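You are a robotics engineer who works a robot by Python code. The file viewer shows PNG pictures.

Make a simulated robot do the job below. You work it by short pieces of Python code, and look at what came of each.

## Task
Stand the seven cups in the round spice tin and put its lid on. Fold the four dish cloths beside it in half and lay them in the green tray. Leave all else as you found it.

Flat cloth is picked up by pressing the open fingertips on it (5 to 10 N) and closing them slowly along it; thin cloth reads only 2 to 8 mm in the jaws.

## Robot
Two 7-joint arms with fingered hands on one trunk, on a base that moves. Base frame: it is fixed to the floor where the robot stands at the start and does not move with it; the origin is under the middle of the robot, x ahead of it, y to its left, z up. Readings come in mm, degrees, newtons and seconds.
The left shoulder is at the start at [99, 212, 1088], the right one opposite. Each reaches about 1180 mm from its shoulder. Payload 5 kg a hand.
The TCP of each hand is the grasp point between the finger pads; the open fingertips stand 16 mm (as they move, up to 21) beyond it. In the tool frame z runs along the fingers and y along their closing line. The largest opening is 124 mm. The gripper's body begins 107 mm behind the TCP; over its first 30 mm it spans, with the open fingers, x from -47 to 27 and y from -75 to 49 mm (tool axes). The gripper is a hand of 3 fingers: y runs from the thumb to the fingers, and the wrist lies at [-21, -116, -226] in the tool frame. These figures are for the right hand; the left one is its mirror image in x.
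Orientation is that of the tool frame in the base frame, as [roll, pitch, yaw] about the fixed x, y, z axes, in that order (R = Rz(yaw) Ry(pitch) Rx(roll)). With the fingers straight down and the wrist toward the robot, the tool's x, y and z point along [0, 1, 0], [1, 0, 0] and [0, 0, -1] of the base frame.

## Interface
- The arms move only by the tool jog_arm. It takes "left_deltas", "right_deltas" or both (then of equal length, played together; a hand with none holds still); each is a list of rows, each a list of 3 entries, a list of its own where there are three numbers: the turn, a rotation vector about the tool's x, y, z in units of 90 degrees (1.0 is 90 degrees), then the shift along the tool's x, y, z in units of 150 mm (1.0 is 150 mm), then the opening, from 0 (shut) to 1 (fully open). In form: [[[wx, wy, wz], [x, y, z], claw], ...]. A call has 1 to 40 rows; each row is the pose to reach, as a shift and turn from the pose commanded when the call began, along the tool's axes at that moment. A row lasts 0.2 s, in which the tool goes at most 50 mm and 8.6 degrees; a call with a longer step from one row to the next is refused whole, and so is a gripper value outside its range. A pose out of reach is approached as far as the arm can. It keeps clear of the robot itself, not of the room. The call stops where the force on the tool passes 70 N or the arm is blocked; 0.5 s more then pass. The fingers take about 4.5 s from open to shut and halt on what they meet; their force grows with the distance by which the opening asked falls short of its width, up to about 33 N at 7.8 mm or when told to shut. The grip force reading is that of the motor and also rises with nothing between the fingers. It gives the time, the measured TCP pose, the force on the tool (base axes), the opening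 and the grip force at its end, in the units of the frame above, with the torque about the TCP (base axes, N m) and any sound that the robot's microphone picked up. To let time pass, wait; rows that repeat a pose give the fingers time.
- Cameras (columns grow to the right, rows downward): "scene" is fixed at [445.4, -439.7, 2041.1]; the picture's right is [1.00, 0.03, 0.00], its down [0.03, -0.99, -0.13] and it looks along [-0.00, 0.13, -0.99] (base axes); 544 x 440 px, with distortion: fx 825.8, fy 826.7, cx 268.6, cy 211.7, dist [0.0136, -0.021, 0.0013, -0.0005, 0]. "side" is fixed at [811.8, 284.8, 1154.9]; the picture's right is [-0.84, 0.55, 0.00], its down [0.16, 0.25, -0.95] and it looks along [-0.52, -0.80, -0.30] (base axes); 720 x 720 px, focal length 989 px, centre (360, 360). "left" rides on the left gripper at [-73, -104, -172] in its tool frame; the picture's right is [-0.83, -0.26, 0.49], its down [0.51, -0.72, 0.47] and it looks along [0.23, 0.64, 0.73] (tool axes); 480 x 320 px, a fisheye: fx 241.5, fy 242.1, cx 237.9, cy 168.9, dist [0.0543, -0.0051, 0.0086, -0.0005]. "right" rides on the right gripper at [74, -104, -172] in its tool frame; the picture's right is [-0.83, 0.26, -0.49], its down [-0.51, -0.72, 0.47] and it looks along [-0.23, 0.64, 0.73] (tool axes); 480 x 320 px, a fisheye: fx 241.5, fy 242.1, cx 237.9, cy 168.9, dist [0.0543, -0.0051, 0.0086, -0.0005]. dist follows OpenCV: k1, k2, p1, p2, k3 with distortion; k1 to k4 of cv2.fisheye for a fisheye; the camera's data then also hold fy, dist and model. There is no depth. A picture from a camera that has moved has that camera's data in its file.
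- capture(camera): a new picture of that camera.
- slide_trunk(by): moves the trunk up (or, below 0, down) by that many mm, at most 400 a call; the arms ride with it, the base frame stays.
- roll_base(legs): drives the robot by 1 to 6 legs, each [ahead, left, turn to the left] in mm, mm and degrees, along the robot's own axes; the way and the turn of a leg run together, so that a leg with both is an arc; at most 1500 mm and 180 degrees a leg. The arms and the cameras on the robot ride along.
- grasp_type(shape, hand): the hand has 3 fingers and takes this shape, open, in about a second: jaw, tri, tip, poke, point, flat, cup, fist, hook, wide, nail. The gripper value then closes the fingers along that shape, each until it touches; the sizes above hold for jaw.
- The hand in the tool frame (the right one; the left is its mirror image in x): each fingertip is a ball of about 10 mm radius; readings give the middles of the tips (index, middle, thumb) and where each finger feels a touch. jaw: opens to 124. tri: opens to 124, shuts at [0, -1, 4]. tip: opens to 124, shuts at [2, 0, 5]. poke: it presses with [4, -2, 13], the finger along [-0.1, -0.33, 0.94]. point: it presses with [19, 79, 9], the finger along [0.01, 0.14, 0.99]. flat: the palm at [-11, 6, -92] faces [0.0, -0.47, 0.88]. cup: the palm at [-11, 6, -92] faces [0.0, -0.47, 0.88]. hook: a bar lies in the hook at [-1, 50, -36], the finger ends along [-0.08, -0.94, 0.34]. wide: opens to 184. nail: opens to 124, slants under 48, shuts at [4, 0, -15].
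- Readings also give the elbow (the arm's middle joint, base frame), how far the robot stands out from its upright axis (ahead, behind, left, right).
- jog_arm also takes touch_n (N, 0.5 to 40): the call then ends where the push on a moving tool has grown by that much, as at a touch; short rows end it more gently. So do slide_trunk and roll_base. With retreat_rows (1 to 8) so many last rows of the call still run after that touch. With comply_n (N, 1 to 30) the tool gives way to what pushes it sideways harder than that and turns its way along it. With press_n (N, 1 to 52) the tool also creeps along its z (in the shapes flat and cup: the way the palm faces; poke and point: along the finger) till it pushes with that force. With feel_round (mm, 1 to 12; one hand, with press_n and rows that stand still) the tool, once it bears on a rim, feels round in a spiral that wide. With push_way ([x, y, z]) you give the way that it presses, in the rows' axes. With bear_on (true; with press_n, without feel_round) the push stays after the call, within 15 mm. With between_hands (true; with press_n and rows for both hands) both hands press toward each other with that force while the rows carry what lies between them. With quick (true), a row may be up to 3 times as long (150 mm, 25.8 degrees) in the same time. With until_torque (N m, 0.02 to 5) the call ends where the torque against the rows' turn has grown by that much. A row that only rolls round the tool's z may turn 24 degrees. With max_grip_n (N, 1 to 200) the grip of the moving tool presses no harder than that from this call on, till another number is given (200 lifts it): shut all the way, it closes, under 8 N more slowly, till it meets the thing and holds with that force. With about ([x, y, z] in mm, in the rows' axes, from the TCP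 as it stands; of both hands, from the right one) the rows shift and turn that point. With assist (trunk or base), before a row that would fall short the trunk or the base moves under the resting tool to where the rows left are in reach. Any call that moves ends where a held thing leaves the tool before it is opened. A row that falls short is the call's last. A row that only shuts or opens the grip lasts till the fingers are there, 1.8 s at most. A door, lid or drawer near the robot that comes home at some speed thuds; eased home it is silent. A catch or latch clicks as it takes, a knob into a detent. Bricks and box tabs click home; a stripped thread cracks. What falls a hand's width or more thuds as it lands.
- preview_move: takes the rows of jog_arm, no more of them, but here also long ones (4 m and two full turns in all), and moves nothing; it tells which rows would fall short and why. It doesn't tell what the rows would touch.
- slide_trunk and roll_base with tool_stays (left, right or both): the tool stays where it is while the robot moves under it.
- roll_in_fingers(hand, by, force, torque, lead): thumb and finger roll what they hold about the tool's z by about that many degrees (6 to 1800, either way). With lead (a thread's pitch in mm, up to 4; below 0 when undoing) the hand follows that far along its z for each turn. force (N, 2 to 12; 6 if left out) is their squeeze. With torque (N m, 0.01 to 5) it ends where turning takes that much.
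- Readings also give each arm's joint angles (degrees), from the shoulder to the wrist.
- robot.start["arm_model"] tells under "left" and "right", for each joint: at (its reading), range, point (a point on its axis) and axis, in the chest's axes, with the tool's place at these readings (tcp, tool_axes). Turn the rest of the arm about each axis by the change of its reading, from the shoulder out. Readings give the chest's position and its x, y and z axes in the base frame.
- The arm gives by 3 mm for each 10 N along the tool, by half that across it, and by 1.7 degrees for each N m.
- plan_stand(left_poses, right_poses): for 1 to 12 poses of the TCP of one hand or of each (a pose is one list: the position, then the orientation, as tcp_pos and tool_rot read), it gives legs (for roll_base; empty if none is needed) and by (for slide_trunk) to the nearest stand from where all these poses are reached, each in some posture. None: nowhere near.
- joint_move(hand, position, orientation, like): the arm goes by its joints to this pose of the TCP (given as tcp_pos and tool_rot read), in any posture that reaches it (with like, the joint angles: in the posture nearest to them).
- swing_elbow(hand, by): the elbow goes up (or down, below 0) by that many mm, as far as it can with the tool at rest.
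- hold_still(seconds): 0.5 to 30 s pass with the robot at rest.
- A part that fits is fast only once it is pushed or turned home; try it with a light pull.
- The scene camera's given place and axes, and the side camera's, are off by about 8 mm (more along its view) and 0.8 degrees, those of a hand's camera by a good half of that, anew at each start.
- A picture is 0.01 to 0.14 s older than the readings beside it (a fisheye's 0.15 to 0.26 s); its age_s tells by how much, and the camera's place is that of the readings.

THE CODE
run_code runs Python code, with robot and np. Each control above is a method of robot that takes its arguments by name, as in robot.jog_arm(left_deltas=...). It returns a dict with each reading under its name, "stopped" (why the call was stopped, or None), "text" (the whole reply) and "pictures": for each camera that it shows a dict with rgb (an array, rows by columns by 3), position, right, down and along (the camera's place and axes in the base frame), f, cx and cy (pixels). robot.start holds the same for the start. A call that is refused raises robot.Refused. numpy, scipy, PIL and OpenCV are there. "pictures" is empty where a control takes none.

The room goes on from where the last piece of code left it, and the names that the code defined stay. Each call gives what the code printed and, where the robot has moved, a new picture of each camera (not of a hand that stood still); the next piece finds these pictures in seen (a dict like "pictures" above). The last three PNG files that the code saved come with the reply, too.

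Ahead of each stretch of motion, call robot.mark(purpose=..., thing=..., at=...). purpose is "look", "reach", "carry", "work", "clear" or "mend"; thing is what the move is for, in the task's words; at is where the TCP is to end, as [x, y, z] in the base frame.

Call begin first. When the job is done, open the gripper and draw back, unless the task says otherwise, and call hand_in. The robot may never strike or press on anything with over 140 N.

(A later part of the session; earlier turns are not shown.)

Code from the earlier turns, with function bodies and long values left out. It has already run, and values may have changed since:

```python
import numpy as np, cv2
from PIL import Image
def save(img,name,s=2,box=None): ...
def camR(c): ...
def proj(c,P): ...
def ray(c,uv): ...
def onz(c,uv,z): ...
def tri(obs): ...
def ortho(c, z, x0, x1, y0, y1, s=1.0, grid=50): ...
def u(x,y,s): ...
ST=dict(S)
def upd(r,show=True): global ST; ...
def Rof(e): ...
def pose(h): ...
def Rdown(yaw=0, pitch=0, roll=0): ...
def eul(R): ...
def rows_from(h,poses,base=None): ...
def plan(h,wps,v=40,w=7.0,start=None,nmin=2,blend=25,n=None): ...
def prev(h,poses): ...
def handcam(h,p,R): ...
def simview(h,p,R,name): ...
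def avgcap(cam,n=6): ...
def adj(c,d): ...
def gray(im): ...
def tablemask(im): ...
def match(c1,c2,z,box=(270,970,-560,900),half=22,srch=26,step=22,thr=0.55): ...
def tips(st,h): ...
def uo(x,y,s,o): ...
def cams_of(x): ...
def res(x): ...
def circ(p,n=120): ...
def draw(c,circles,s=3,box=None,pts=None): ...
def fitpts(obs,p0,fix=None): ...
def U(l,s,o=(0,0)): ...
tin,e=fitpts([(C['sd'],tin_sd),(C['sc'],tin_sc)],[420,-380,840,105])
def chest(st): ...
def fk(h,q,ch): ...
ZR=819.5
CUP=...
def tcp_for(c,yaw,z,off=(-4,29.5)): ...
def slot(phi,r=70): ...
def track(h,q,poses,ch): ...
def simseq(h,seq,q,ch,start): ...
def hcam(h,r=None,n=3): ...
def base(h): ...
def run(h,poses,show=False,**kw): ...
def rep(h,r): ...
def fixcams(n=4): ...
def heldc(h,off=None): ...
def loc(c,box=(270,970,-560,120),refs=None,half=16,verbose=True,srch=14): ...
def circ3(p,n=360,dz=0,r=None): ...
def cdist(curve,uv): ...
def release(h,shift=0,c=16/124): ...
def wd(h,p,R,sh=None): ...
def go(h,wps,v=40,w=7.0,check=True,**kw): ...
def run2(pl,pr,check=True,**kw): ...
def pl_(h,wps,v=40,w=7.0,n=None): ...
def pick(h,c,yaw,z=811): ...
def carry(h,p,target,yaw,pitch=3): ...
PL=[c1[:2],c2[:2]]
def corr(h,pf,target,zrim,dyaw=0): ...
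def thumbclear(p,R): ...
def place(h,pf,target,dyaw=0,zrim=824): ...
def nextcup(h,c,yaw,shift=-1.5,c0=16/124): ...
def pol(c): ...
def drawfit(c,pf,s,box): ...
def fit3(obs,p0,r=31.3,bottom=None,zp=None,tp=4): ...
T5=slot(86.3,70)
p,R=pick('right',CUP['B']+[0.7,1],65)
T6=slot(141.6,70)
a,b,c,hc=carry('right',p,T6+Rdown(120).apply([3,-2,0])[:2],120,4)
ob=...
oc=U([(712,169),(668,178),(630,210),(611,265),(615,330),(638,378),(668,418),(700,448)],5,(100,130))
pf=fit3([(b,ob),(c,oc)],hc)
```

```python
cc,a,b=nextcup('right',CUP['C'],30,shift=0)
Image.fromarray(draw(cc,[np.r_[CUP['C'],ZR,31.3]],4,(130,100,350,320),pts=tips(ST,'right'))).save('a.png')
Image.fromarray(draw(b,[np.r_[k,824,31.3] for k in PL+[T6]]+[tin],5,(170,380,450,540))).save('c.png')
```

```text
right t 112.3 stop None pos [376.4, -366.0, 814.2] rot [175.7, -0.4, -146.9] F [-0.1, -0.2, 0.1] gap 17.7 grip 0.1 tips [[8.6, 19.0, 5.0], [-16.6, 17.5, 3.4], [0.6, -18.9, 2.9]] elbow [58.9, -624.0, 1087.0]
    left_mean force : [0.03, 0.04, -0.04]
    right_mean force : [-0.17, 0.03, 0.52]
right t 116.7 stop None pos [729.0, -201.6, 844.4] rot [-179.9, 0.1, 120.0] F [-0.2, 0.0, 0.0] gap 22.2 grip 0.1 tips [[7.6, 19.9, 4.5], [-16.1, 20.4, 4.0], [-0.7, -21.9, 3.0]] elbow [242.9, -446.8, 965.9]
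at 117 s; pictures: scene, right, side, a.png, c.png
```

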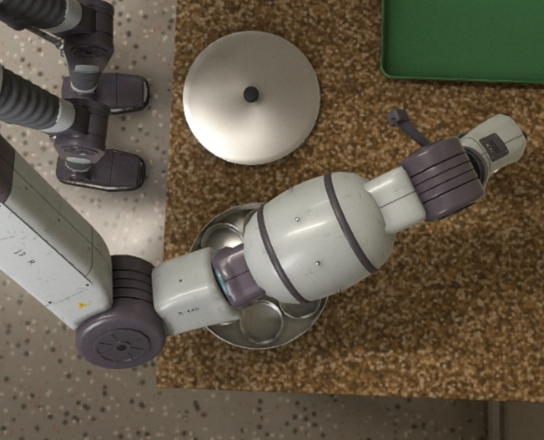

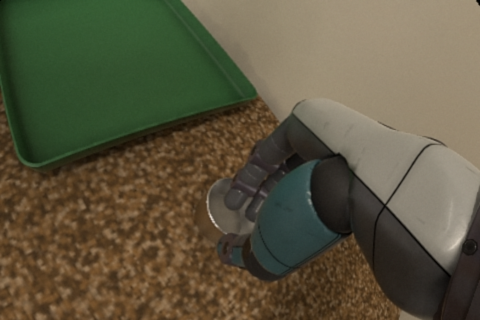

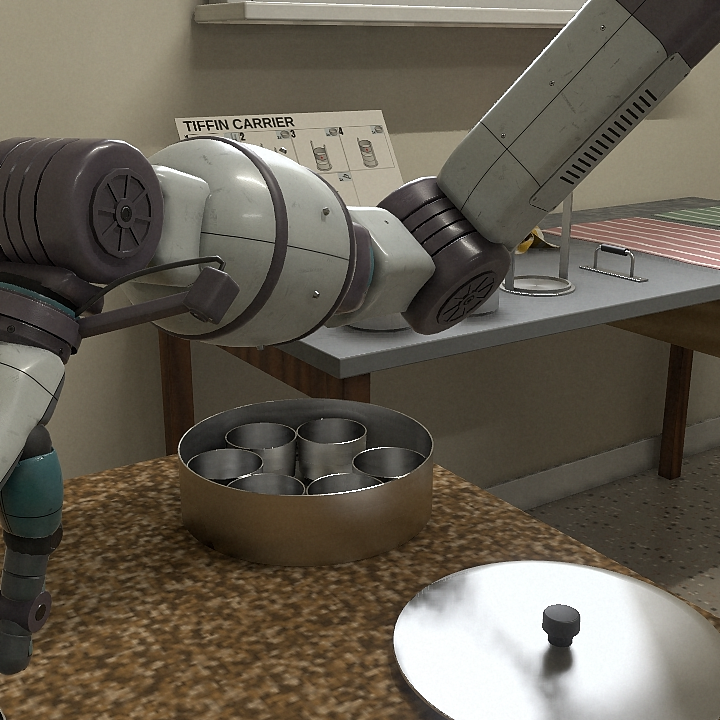

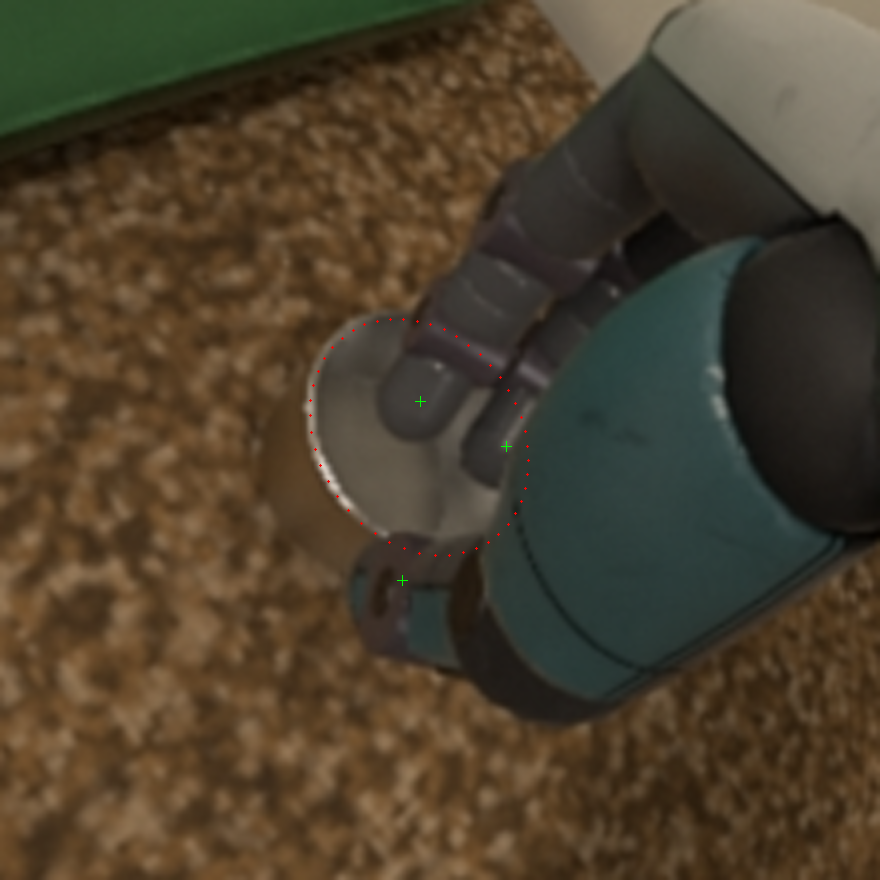

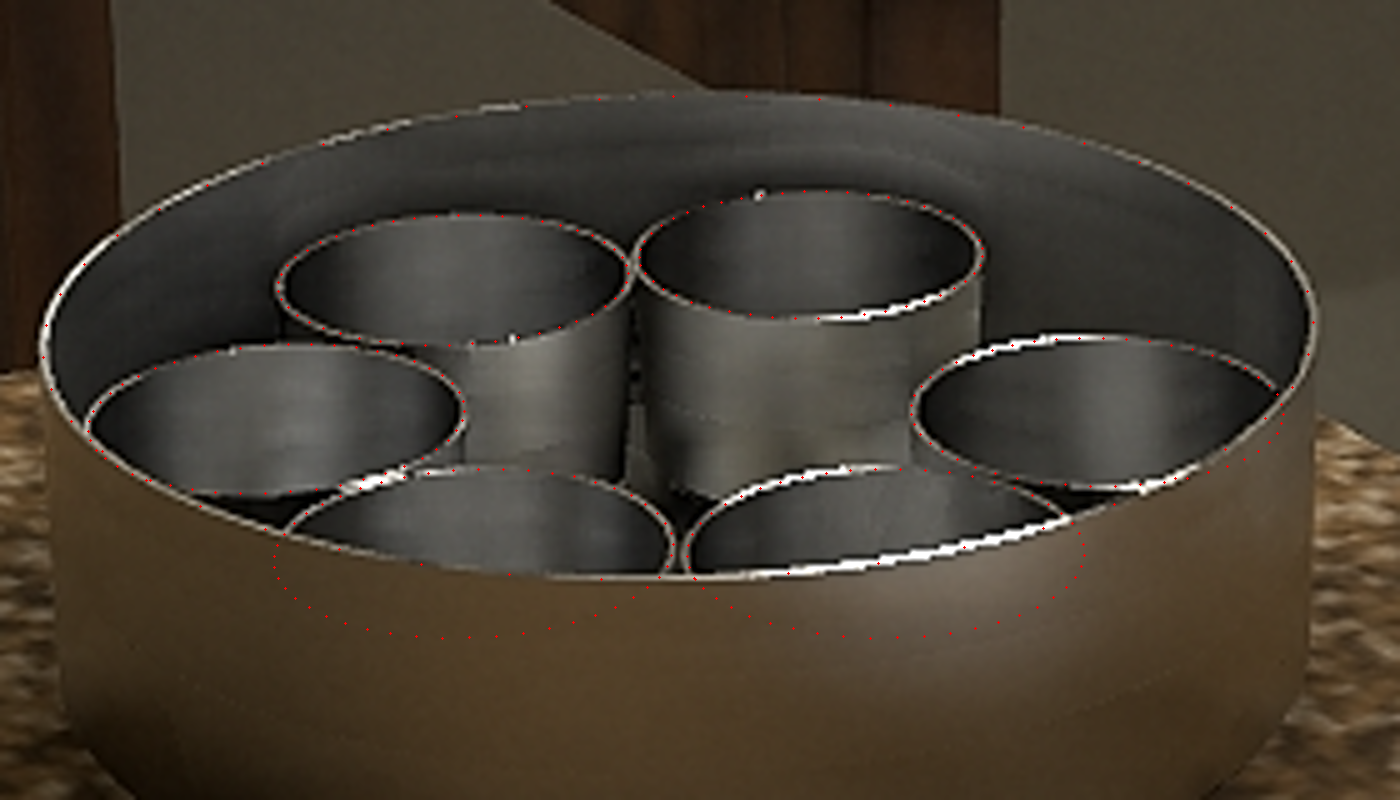

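```python
PL.append(T6+[0.3,-0.3])
p,R=pick('right',CUP['C']+[0.7,0.7],30)
T7=tin[:2]+[-1.5,0]
print([round(np.linalg.norm(T7-k)-63.6,1) for k in PL])
a,b,c,hc=carry('right',p,T7+Rdown(0).apply([3,-2,0])[:2],0,4)
Image.fromarray(draw(a,[hc,tin],8,(200,220,330,330))).save('c.png')
```

```text
right t 118.6 stop None pos [728.9, -201.7, 811.0] rot [-179.9, 0.1, 120.0] F [-0.3, 0.3, 0.1] gap 22.2 grip 0.0 tips [[7.6, 19.9, 4.5], [-16.1, 20.4, 4.0], [-0.7, -21.9, 3.0]] elbow [234.9, -442.0, 958.9]
right t 120.2 stop None pos [728.7, -201.6, 811.4] rot [180.0, 0.1, 119.9] F [-0.5, 0.0, 0.5] gap 3.0 grip 15.0 tips [[8.7, 9.0, 4.9], [-14.4, 10.9, 5.3], [-0.2, -11.8, 3.2]] elbow [234.9, -442.0, 958.9]
    left_mean force : [0.07, 0.06, -0.1]
    right_mean force : [-0.26, 0.26, 0.36]
    right_touch : [[11.4, 3.8, 5.0], [-20.3, 6.0, 6.6], [-0.1, -3.4, 3.4]]
[np.float64(6.5), np.float64(4.4), np.float64(6.1), np.float64(5.6), np.float64(6.9), np.float64(4.8)]
right t 123.8 stop None pos [390.4, -382.5, 880.7] rot [175.8, 0.2, 90.1] F [-0.2, 0.1, -0.9] gap 2.9 grip 14.6 tips [[8.7, 9.0, 4.9], [-15.9, 11.0, 5.9], [-0.3, -11.0, 3.2]] elbow [-163.1, -521.8, 1028.0]
    right_touch : [[11.5, 2.7, 4.2], [-19.6, 6.1, 4.3], [-0.2, -3.1, 2.8]]
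[ 414.2 -382.4  889.5   31.3]
loc n 457 dpos [ 2.2  2.1 -0.9] drot [-0.35, 0.57, 0.3] rms 0.1
loc n 450 dpos [0.  0.1 0. ] drot [0.01, -0.01, 0.0] rms 0.11
at 124 s; pictures: scene, right, side, a.png, b.png, c.png
```

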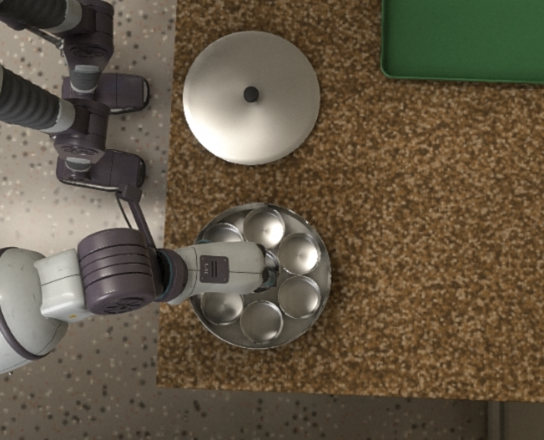

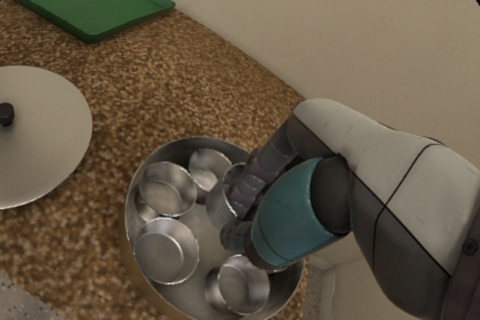

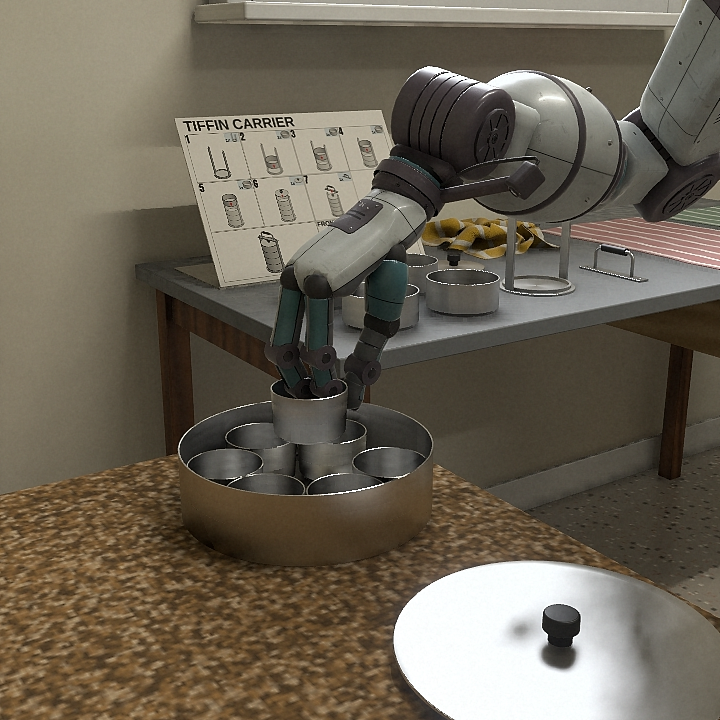

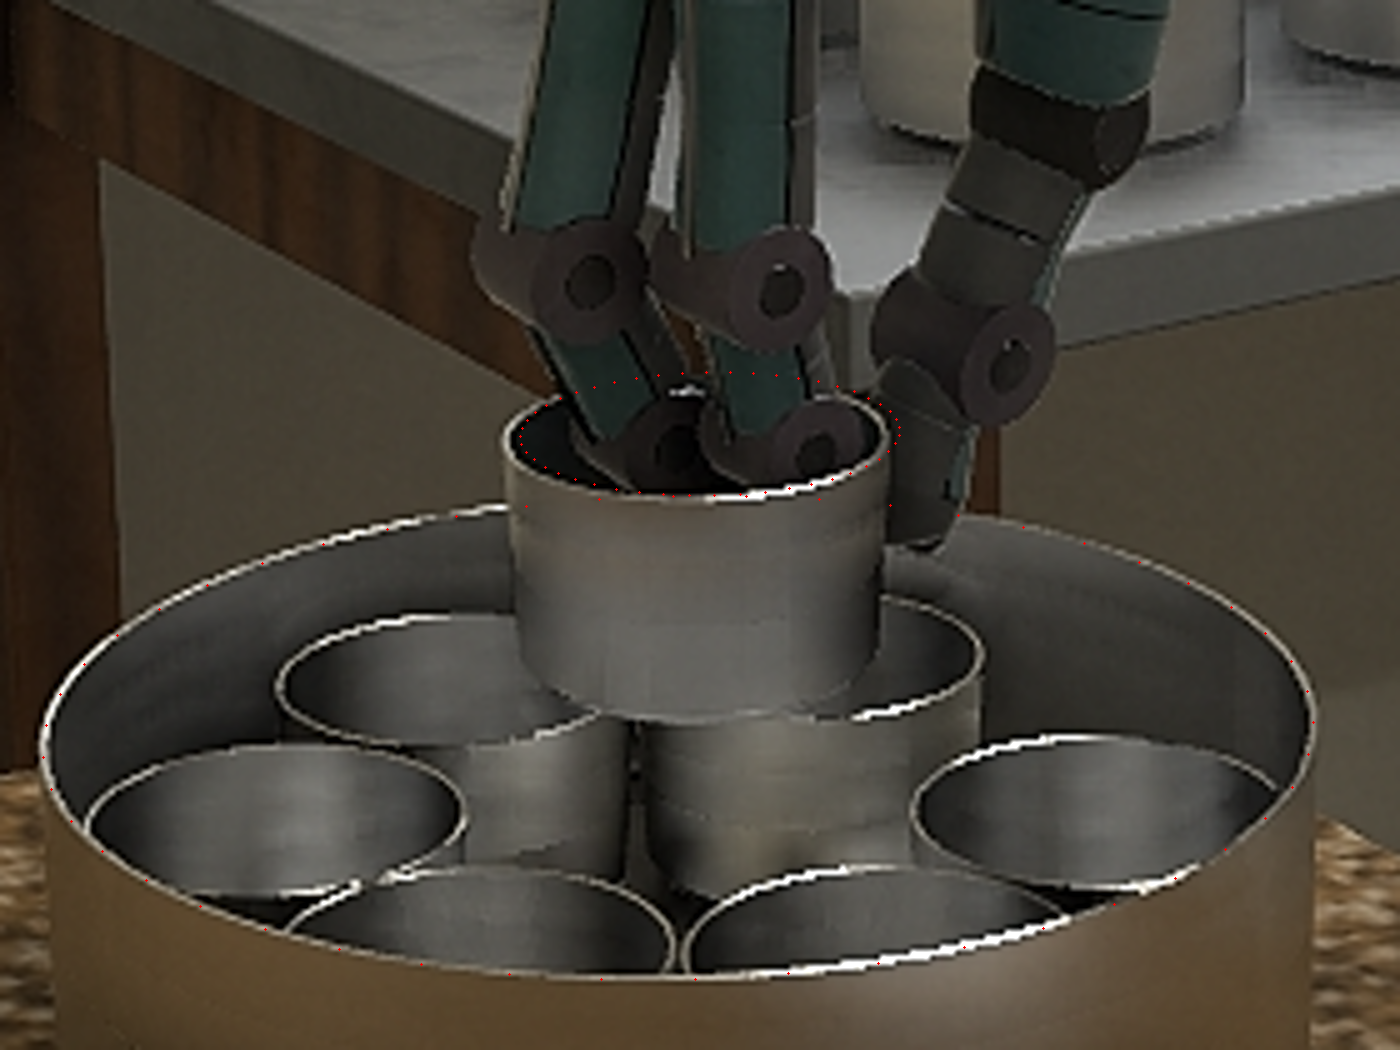

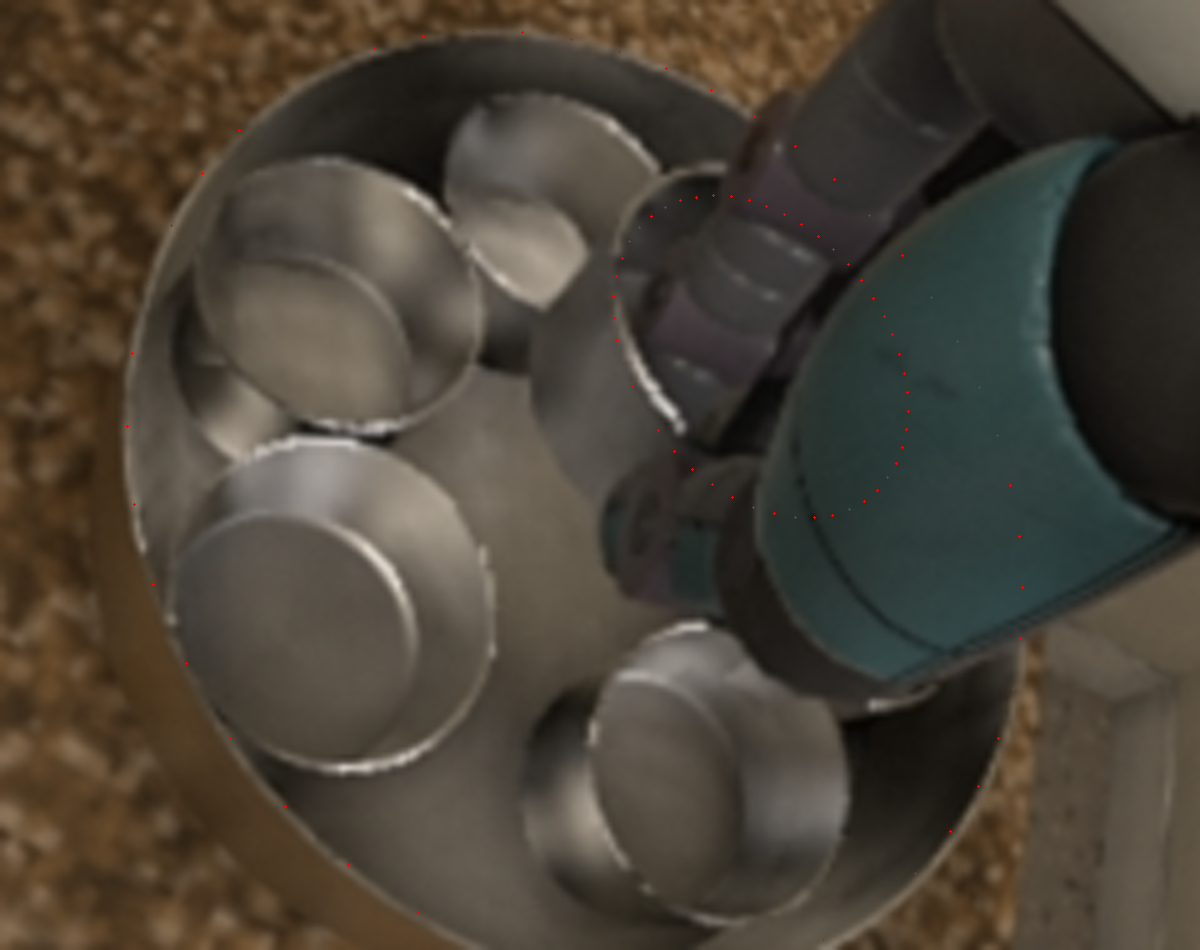

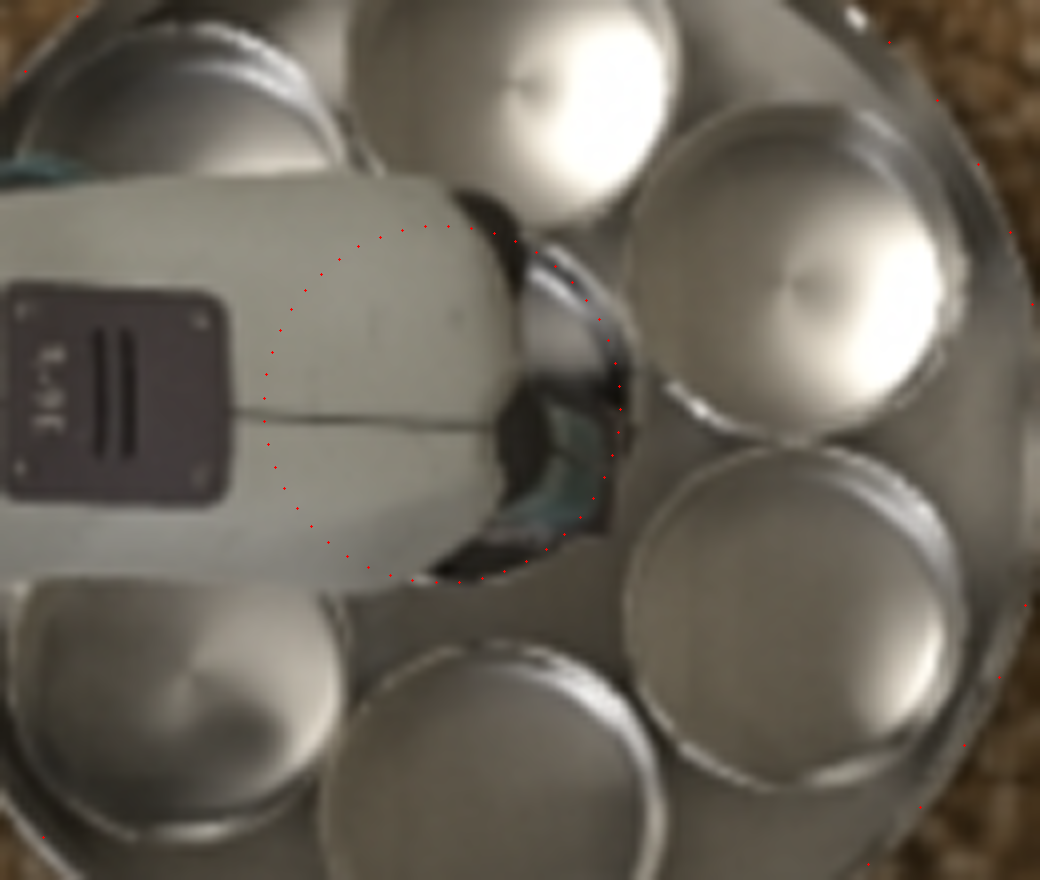

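```python
ob=U([(506,442),(522,413),(555,396),(530,470),(590,491),(680,498),(770,495),(840,478),(880,453),(887,432),(865,404),(835,393)],5,(170,300))
oc=U([(720,167),(672,176),(632,208),(616,265),(622,330),(645,380),(680,428)],5,(100,130))
oa=U([(550,248),(600,290),(632,345),(636,420),(425,581)],8,(200,220))
pf=fit3([(b,ob),(a,oa)],hc); pf2=fit3([(b,ob),(a,oa),(c,oc)],hc)
print('tool frame',pose('right')[1].inv().apply(pf[:3]-pose('right')[0]))
assert np.linalg.norm(pf[:3]-pf2[:3])<2 and np.linalg.norm(pf[:2]-T7)<7
T7=np.array([418.0,-386.8])
r=place('right',(pf+pf2)/2,T7,0)
```

```text
rim [ 417.1 -381.8  889.7   -0.6   -0.1   31.3] bottom [ 417.2 -382.2  850.2] rms 0.44
rim [ 418.1 -380.5  890.3   -0.2    0.1   31.3] bottom [ 418.1 -380.7  850.8] rms 1.28
tool frame [ 0.7 27.3 -7. ]
cup gaps [np.float64(5.2), np.float64(4.3), np.float64(4.8), np.float64(5.4), np.float64(8.0), np.float64(6.3)]
thumb y -12.5 clear [np.float64(38.0), np.float64(0.5), np.float64(61.0), np.float64(61.5), np.float64(42.0), np.float64(5.0)] wall 53.7
thumb y -20 clear [np.float64(42.4), np.float64(-1.3), np.float64(68.2), np.float64(68.6), np.float64(46.2), np.float64(3.2)] wall 46.2
right t 127.5 stop stopped in row 11 (right hand): the force on the tool changed by as much as was asked; the commanded pose now lies on the row's line, as far along as the tool got pos [391.7, -388.1, 815.5] rot [175.8, -0.2, 90.0] F [-0.3, 0.0, 0.3] gap 3.3 grip 14.9 tips [[8.7, 9.0, 4.9], [-16.5, 10.8, 4.3], [0.0, -12.6, 4.3]] elbow [-173.2, -502.0, 1015.0]
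    right_touch : [[11.7, 2.8, 5.2], [-20.4, 4.3, 3.1], [-0.3, -3.8, 2.7]]
    stopped in row 11 (right hand) : the force on the tool changed by as much as was asked; the commanded pose now lies on the row's line, as far along as the tool got
at 127 s; pictures: scene, right, side, a.png
```

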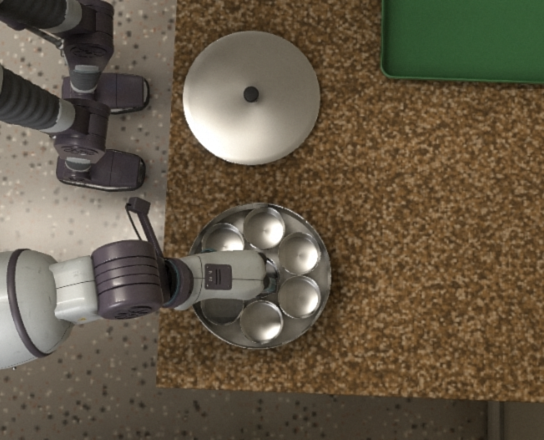

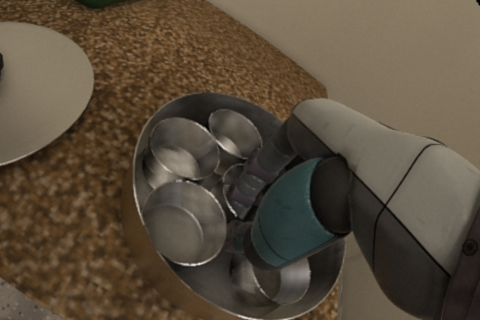

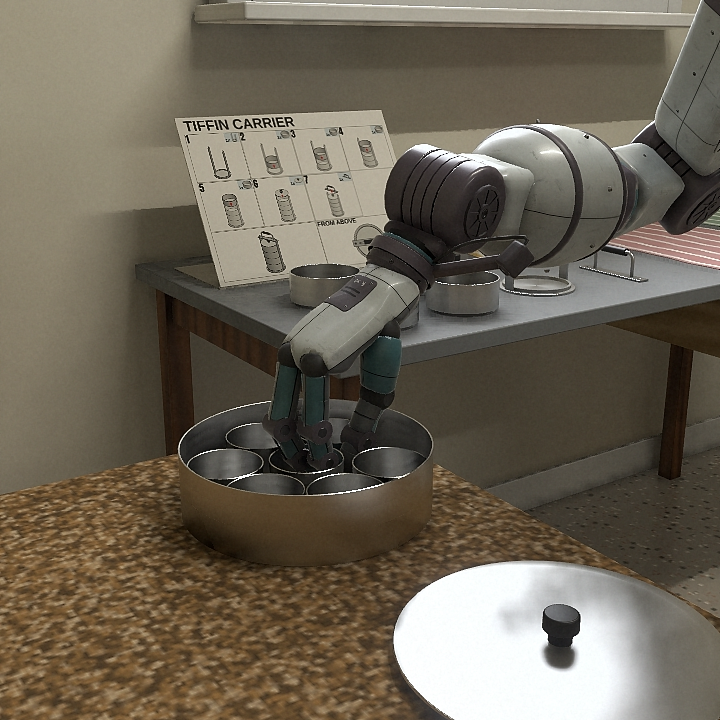

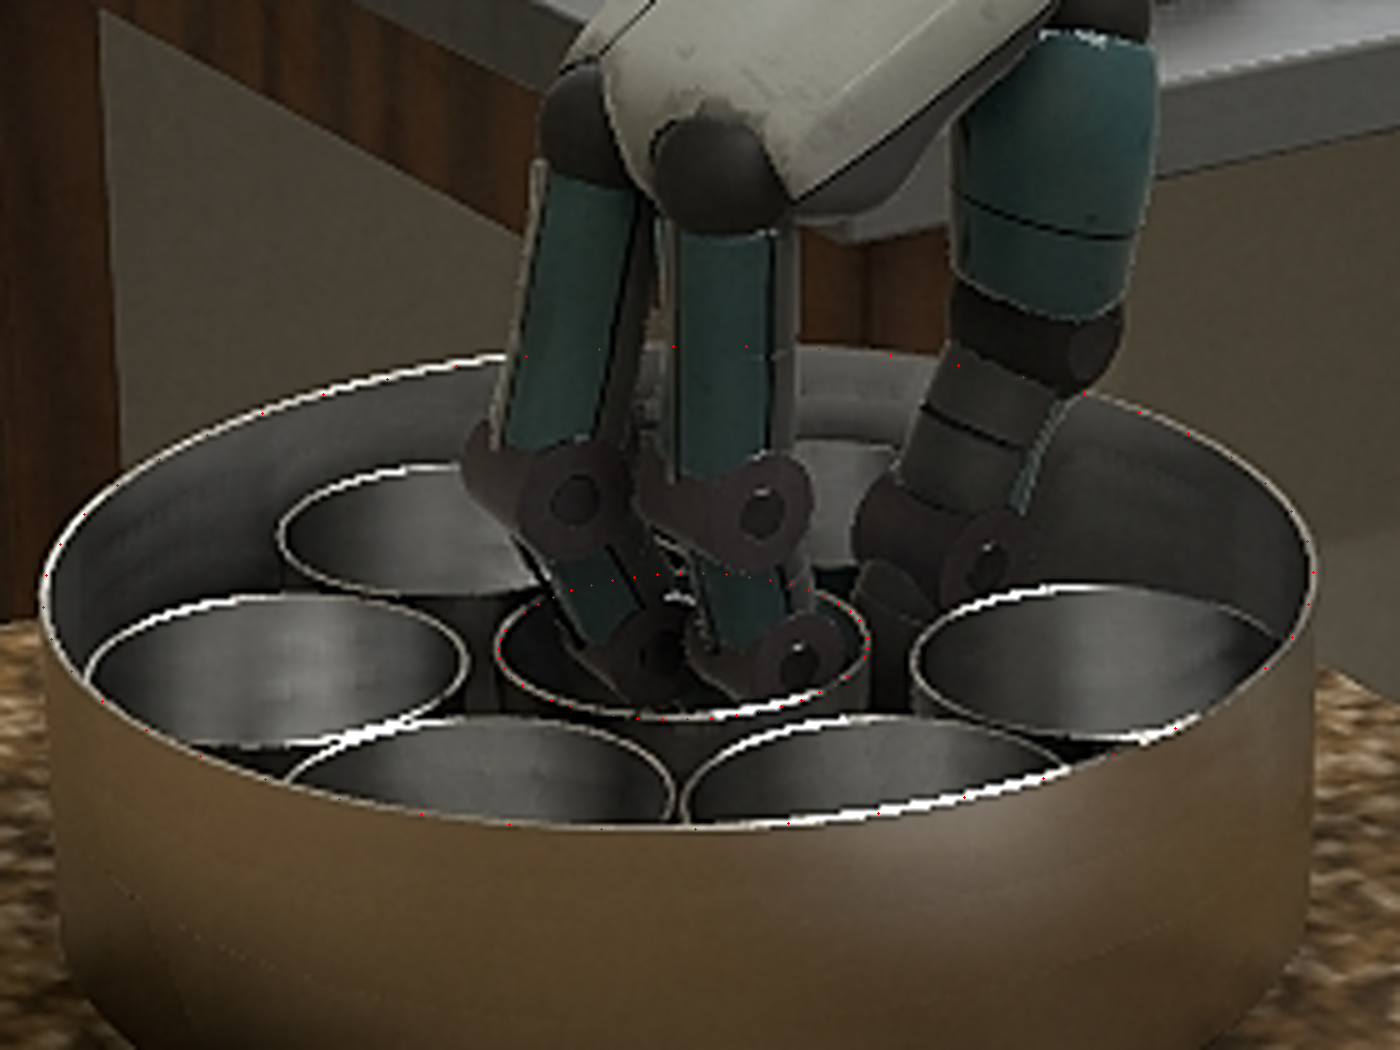

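```python
a,b=fixcams(6)
lid_sd=U([(93,405),(110,320),(160,245),(230,185),(330,132),(470,97),(640,82),(800,91),(950,118),(1100,162),(1250,240),(1350,322),(105,480),(140,550),(200,622),(290,695)],4,(370,540))
lid_sc=U([(458,245),(801,243),(630,77),(630,412),(508,125),(750,125),(508,363),(750,363)],2.5)
lid=fit3([(b,lid_sd),(a,lid_sc)],np.array([397,-107,790.]),r=107,tp=0.1)
for rr in (105,106,107,108): fit3([(b,lid_sd),(a,lid_sc)],np.array([397,-107,790.]),r=rr,tp=0.1)
Image.fromarray(draw(b,[lid[[0,1,2,5]],[397,-107,812,12],[397,-107,802,12],[397,-107,792,7.5]],4,(370,540,720,720))).save('a.png')
g=b['rgb'][600:720,380:480].astype(float)/255; Image.fromarray(cv2.resize((g**0.5*255).astype(np.uint8),None,fx=8,fy=8,interpolation=cv2.INTER_CUBIC)).save('b.png')
```

```text
rim [ 397.7 -106.   790.3    0.     0.3  107. ] bottom [ 397.5 -105.9  750.8] rms 0.95
rim [ 400.  -105.9  792.     0.1    1.   105. ] bottom [ 399.3 -105.8  752.5] rms 2.46
rim [ 398.8 -106.   791.1    0.1    0.7  106. ] bottom [ 398.3 -106.   751.6] rms 1.59
rim [ 397.7 -106.   790.3    0.     0.3  107. ] bottom [ 397.5 -105.9  750.8] rms 0.95
rim [ 396.9 -105.6  789.7   -0.     0.1  108. ] bottom [ 396.8 -105.7  750.2] rms 0.98
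at 127 s; pictures: a.png, b.png
```

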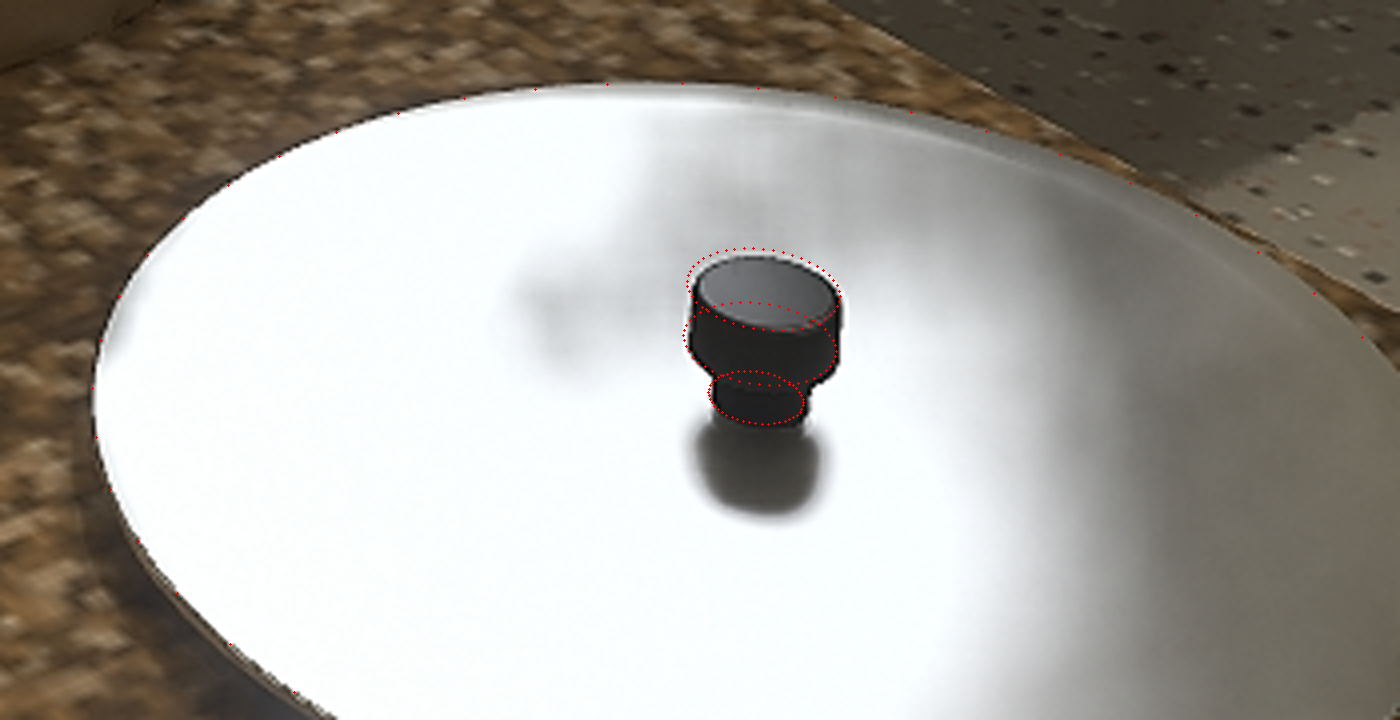

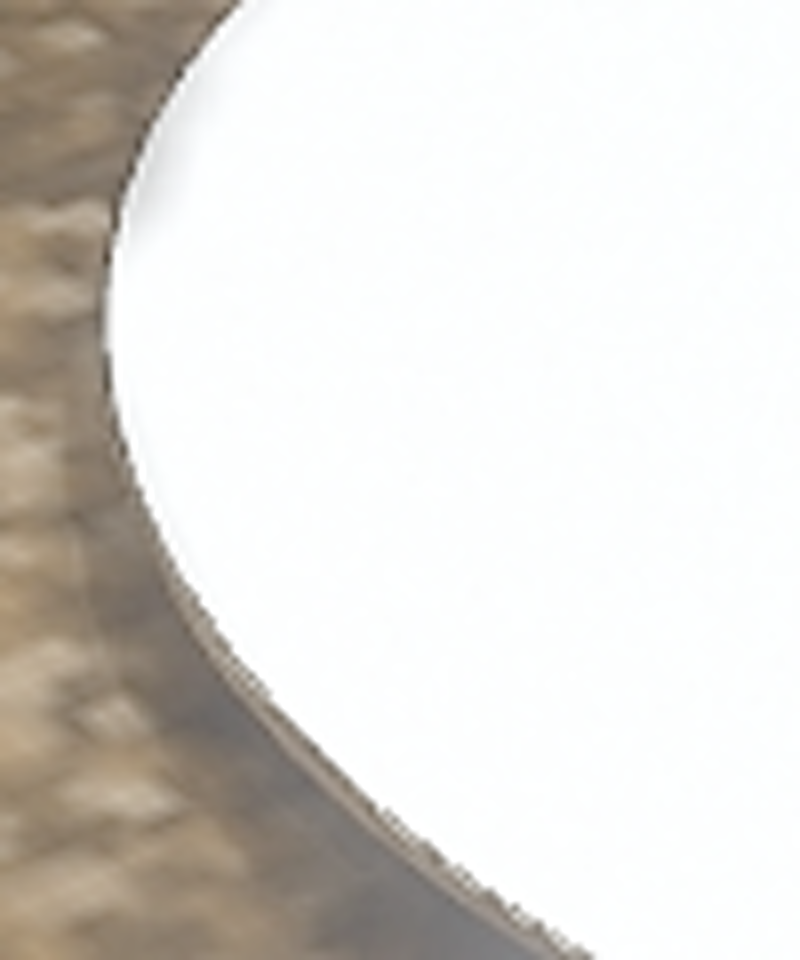

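```python
robot.mark(purpose='clear',thing='cup',at=(base('right')[0]+[0,0,70]).tolist())
q,R=release('right',0,14/124)
KN=np.array([396.9,-106.3]); RK=Rdown(60); pK=np.r_[KN,838]-RK.apply([-3,0,0])
robot.mark(purpose='reach',thing='lid',at=[pK[0],pK[1],808.5])
r=go('right',[(q+[0,0,35],None,14/124,16),(q+[5,8,65],None,18/124,28),([425,-230,875],Rdown(42),40/124),(pK+[0,-10,15],RK,40/124),(pK,RK,40/124,20)],v=36)
cc=hcam('right'); a,b=fixcams()
Image.fromarray(draw(cc,[np.r_[KN,811.5,11.7],[KN[0],KN[1],790,107.5]],4,(100,100,350,320),pts=tips(ST,'right'))).save('a.png')
Image.fromarray(draw(b,[np.r_[KN,811.5,11.7]],4,(420,480,720,700),pts=tips(ST,'right'))).save('b.png')
Image.fromarray(draw(b,[np.r_[k,824,31.3] for k in PL+[T7]]+[tin],5,(170,380,450,540))).save('c.png')
```

```text
right t 129.0 stop None pos [391.7, -388.1, 815.3] rot [175.8, -0.2, 90.0] F [-0.3, -0.1, -0.2] gap 13.9 grip 0.0 tips [[8.4, 16.1, 5.1], [-15.6, 17.4, 5.1], [0.0, -16.5, 2.9]] elbow [-173.9, -502.0, 1015.1]
    left_mean force : [-0.02, 0.07, -0.01]
    right_mean force : [-0.28, 0.14, 0.04]
right t 132.7 stop None pos [393.0, -104.3, 837.7] rot [180.0, 0.0, 150.0] F [-0.2, -0.2, 0.3] gap 38.5 grip 0.0 tips [[9.3, 28.4, 4.4], [-16.2, 29.0, 4.6], [-0.1, -31.4, 2.4]] elbow [59.2, -534.9, 978.0]
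at 133 s; pictures: scene, right, side, a.png, b.png, c.png
```

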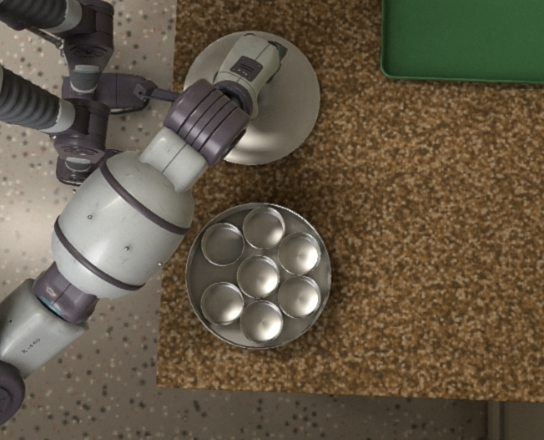

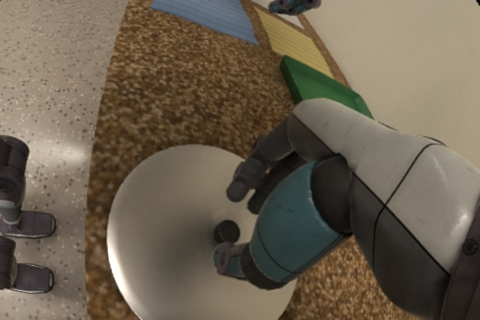

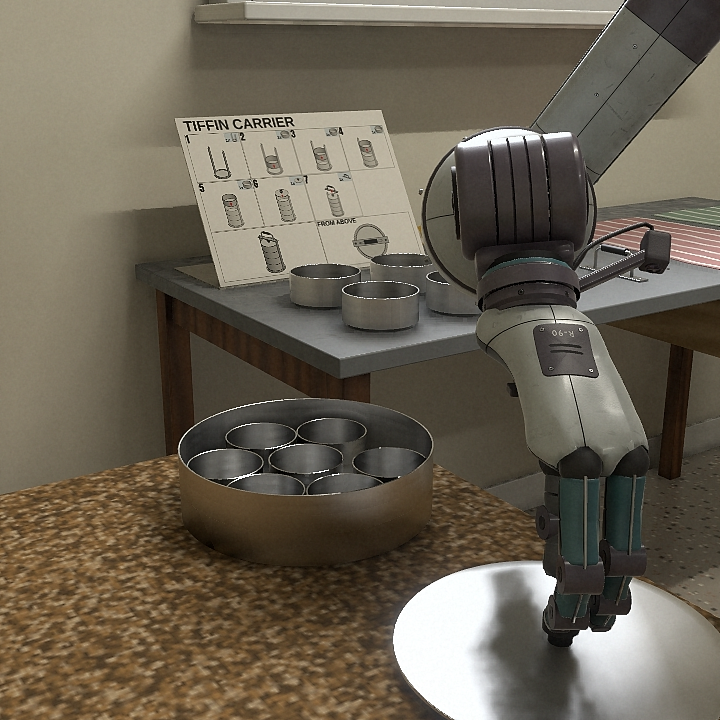

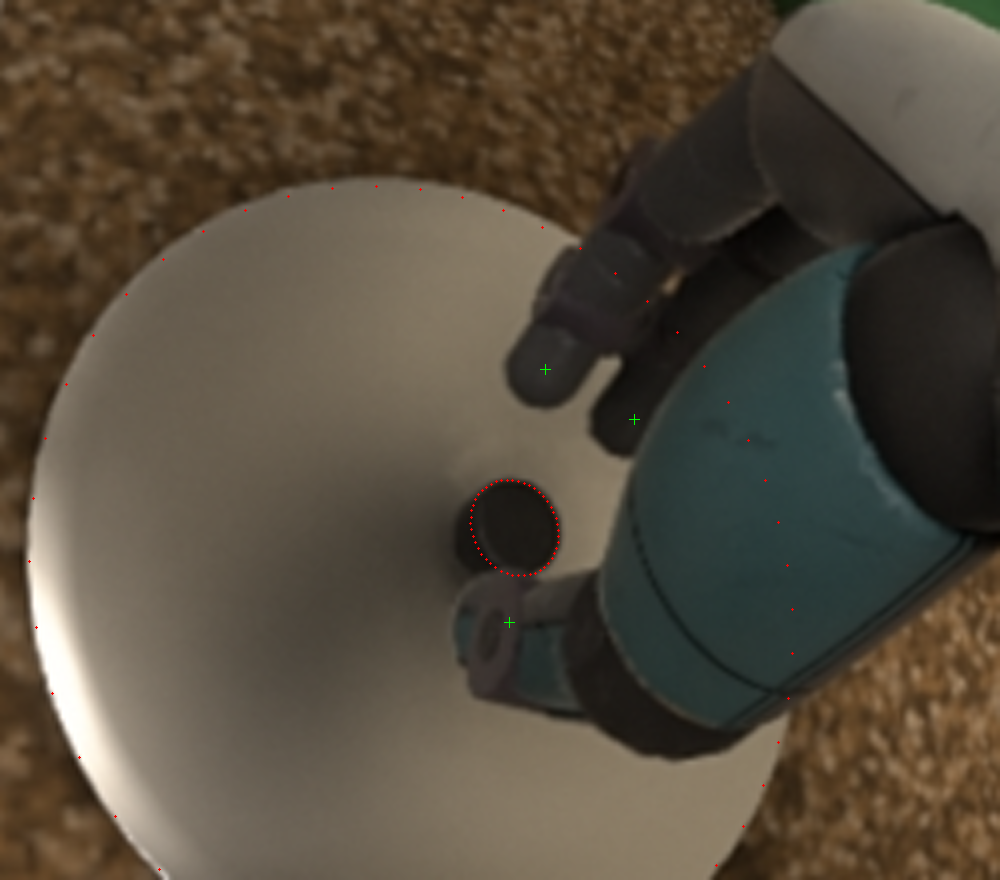

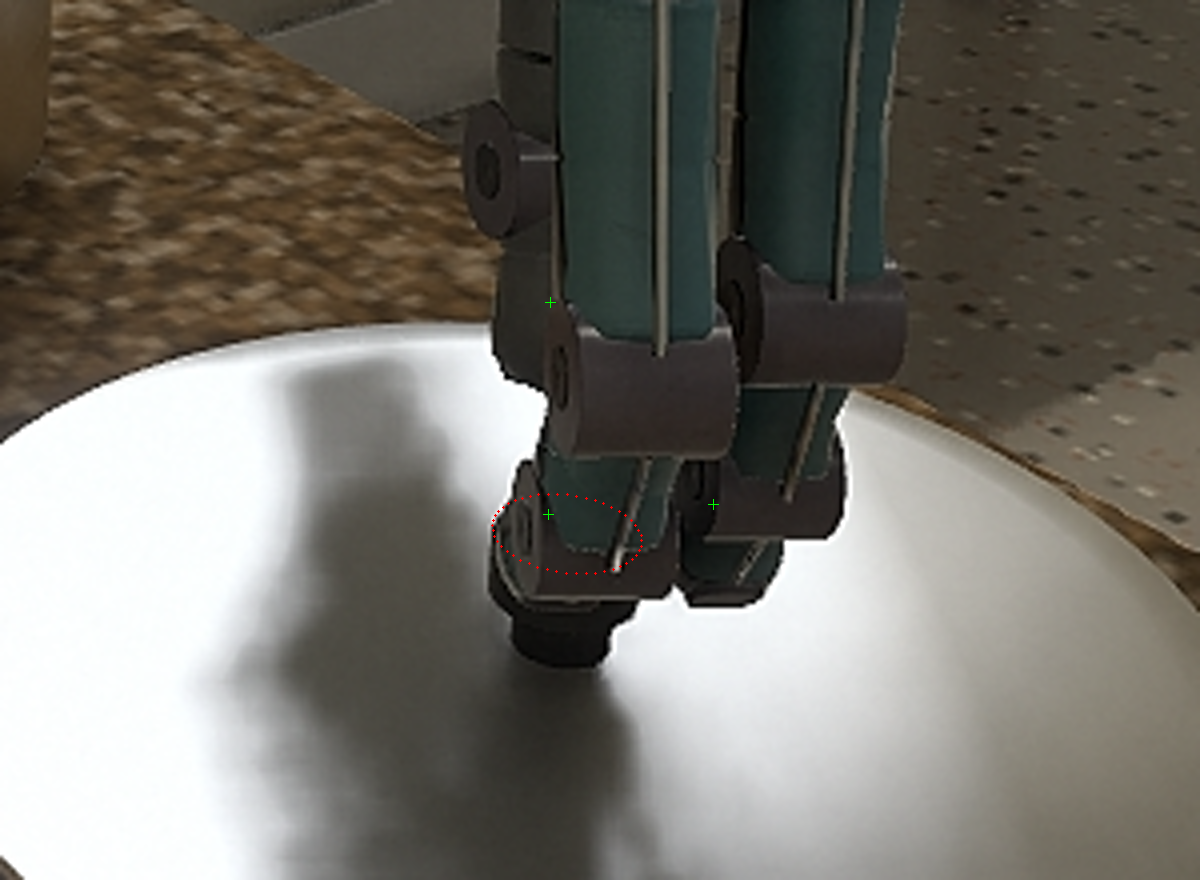

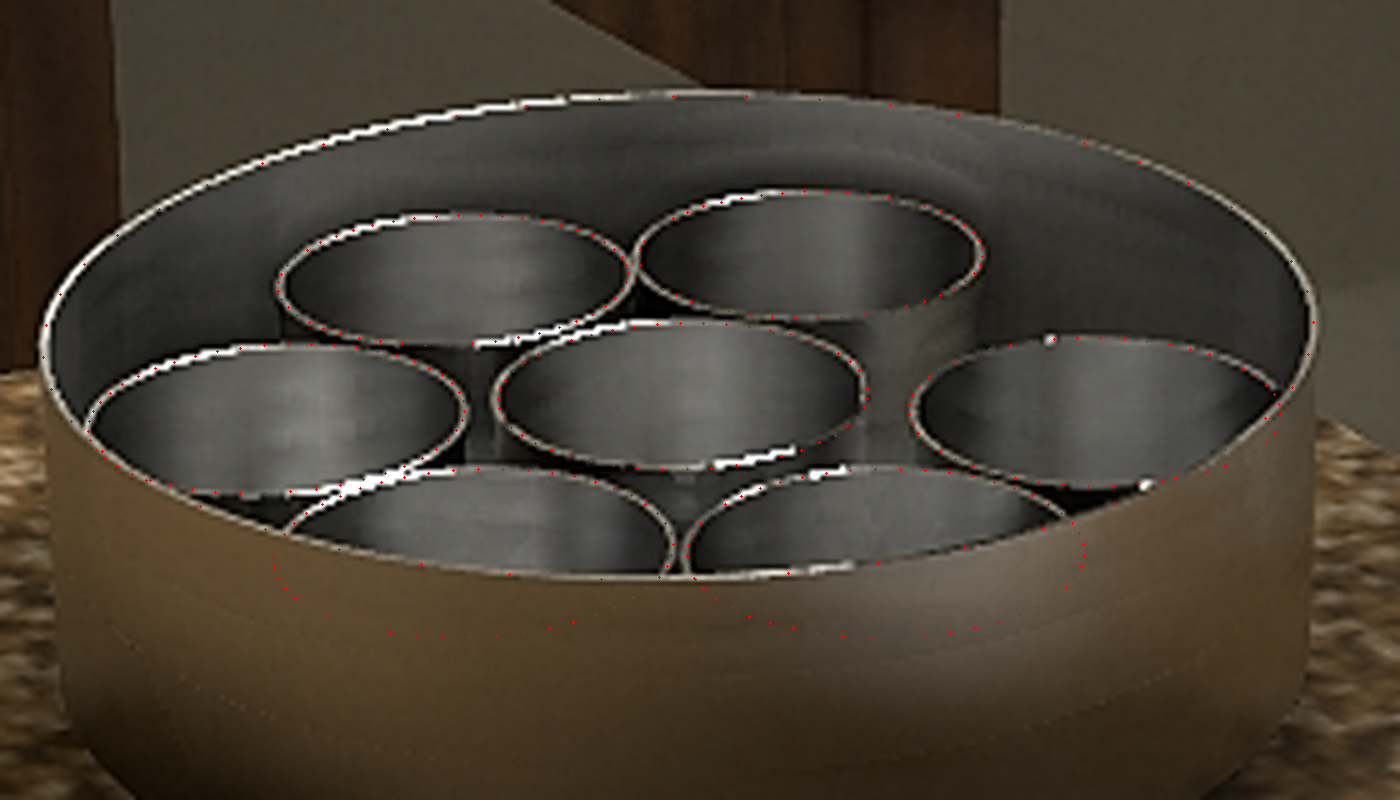

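```python
pK2=np.r_[KN+[0.3,0.3],809.5]-RK.apply([-3,0,0])
r=go('right',[(pK2,RK,40/124)],v=10,touch_n=3)
p,R=base('right')
r=run('right',[(p,R,0.0)]*2,max_grip_n=22)
cc=hcam('right'); a,b=fixcams()
Image.fromarray(draw(cc,[np.r_[KN,811.5,11.7],[KN[0],KN[1],790,107.5]],4,(100,100,350,320),pts=tips(ST,'right'))).save('a.png')
Image.fromarray(draw(b,[np.r_[KN,811.5,11.7],[KN[0],KN[1],790,107.5]],4,(380,500,720,720),pts=tips(ST,'right'))).save('b.png')
```

```text
right t 134.8 stop stopped in row 5 (right hand): the force on the tool changed by as much as was asked; the commanded pose now lies on the row's line, as far along as the tool got pos [393.0, -104.0, 811.7] rot [179.9, -0.1, 150.0] F [-0.4, 0.2, 0.7] gap 39.4 grip 0.0 tips [[9.3, 28.4, 4.4], [-16.2, 29.0, 4.6], [-0.1, -31.4, 2.4]] elbow [49.0, -529.9, 972.9]
    right_touch : [[13.6, 30.8, 16.2], None, None]
    stopped in row 5 (right hand) : the force on the tool changed by as much as was asked; the commanded pose now lies on the row's line, as far along as the tool got
right t 136.7 stop None pos [393.0, -104.8, 811.6] rot [179.9, 0.0, 150.0] F [-0.2, 0.0, 0.1] gap 14.1 grip 15.0 tips [[8.2, 11.3, 4.5], [-15.6, 14.8, 5.4], [0.3, -18.5, 2.9]] elbow [48.0, -531.0, 973.9]
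    left_mean force : [0.02, -0.1, -0.43]
    right_mean force : [-0.04, 0.37, 0.62]
    right_touch : [[3.2, 7.8, 4.7], [-11.6, 8.5, 5.2], [-1.9, -10.6, 3.6]]
at 137 s; pictures: scene, right, side, a.png, b.png
```

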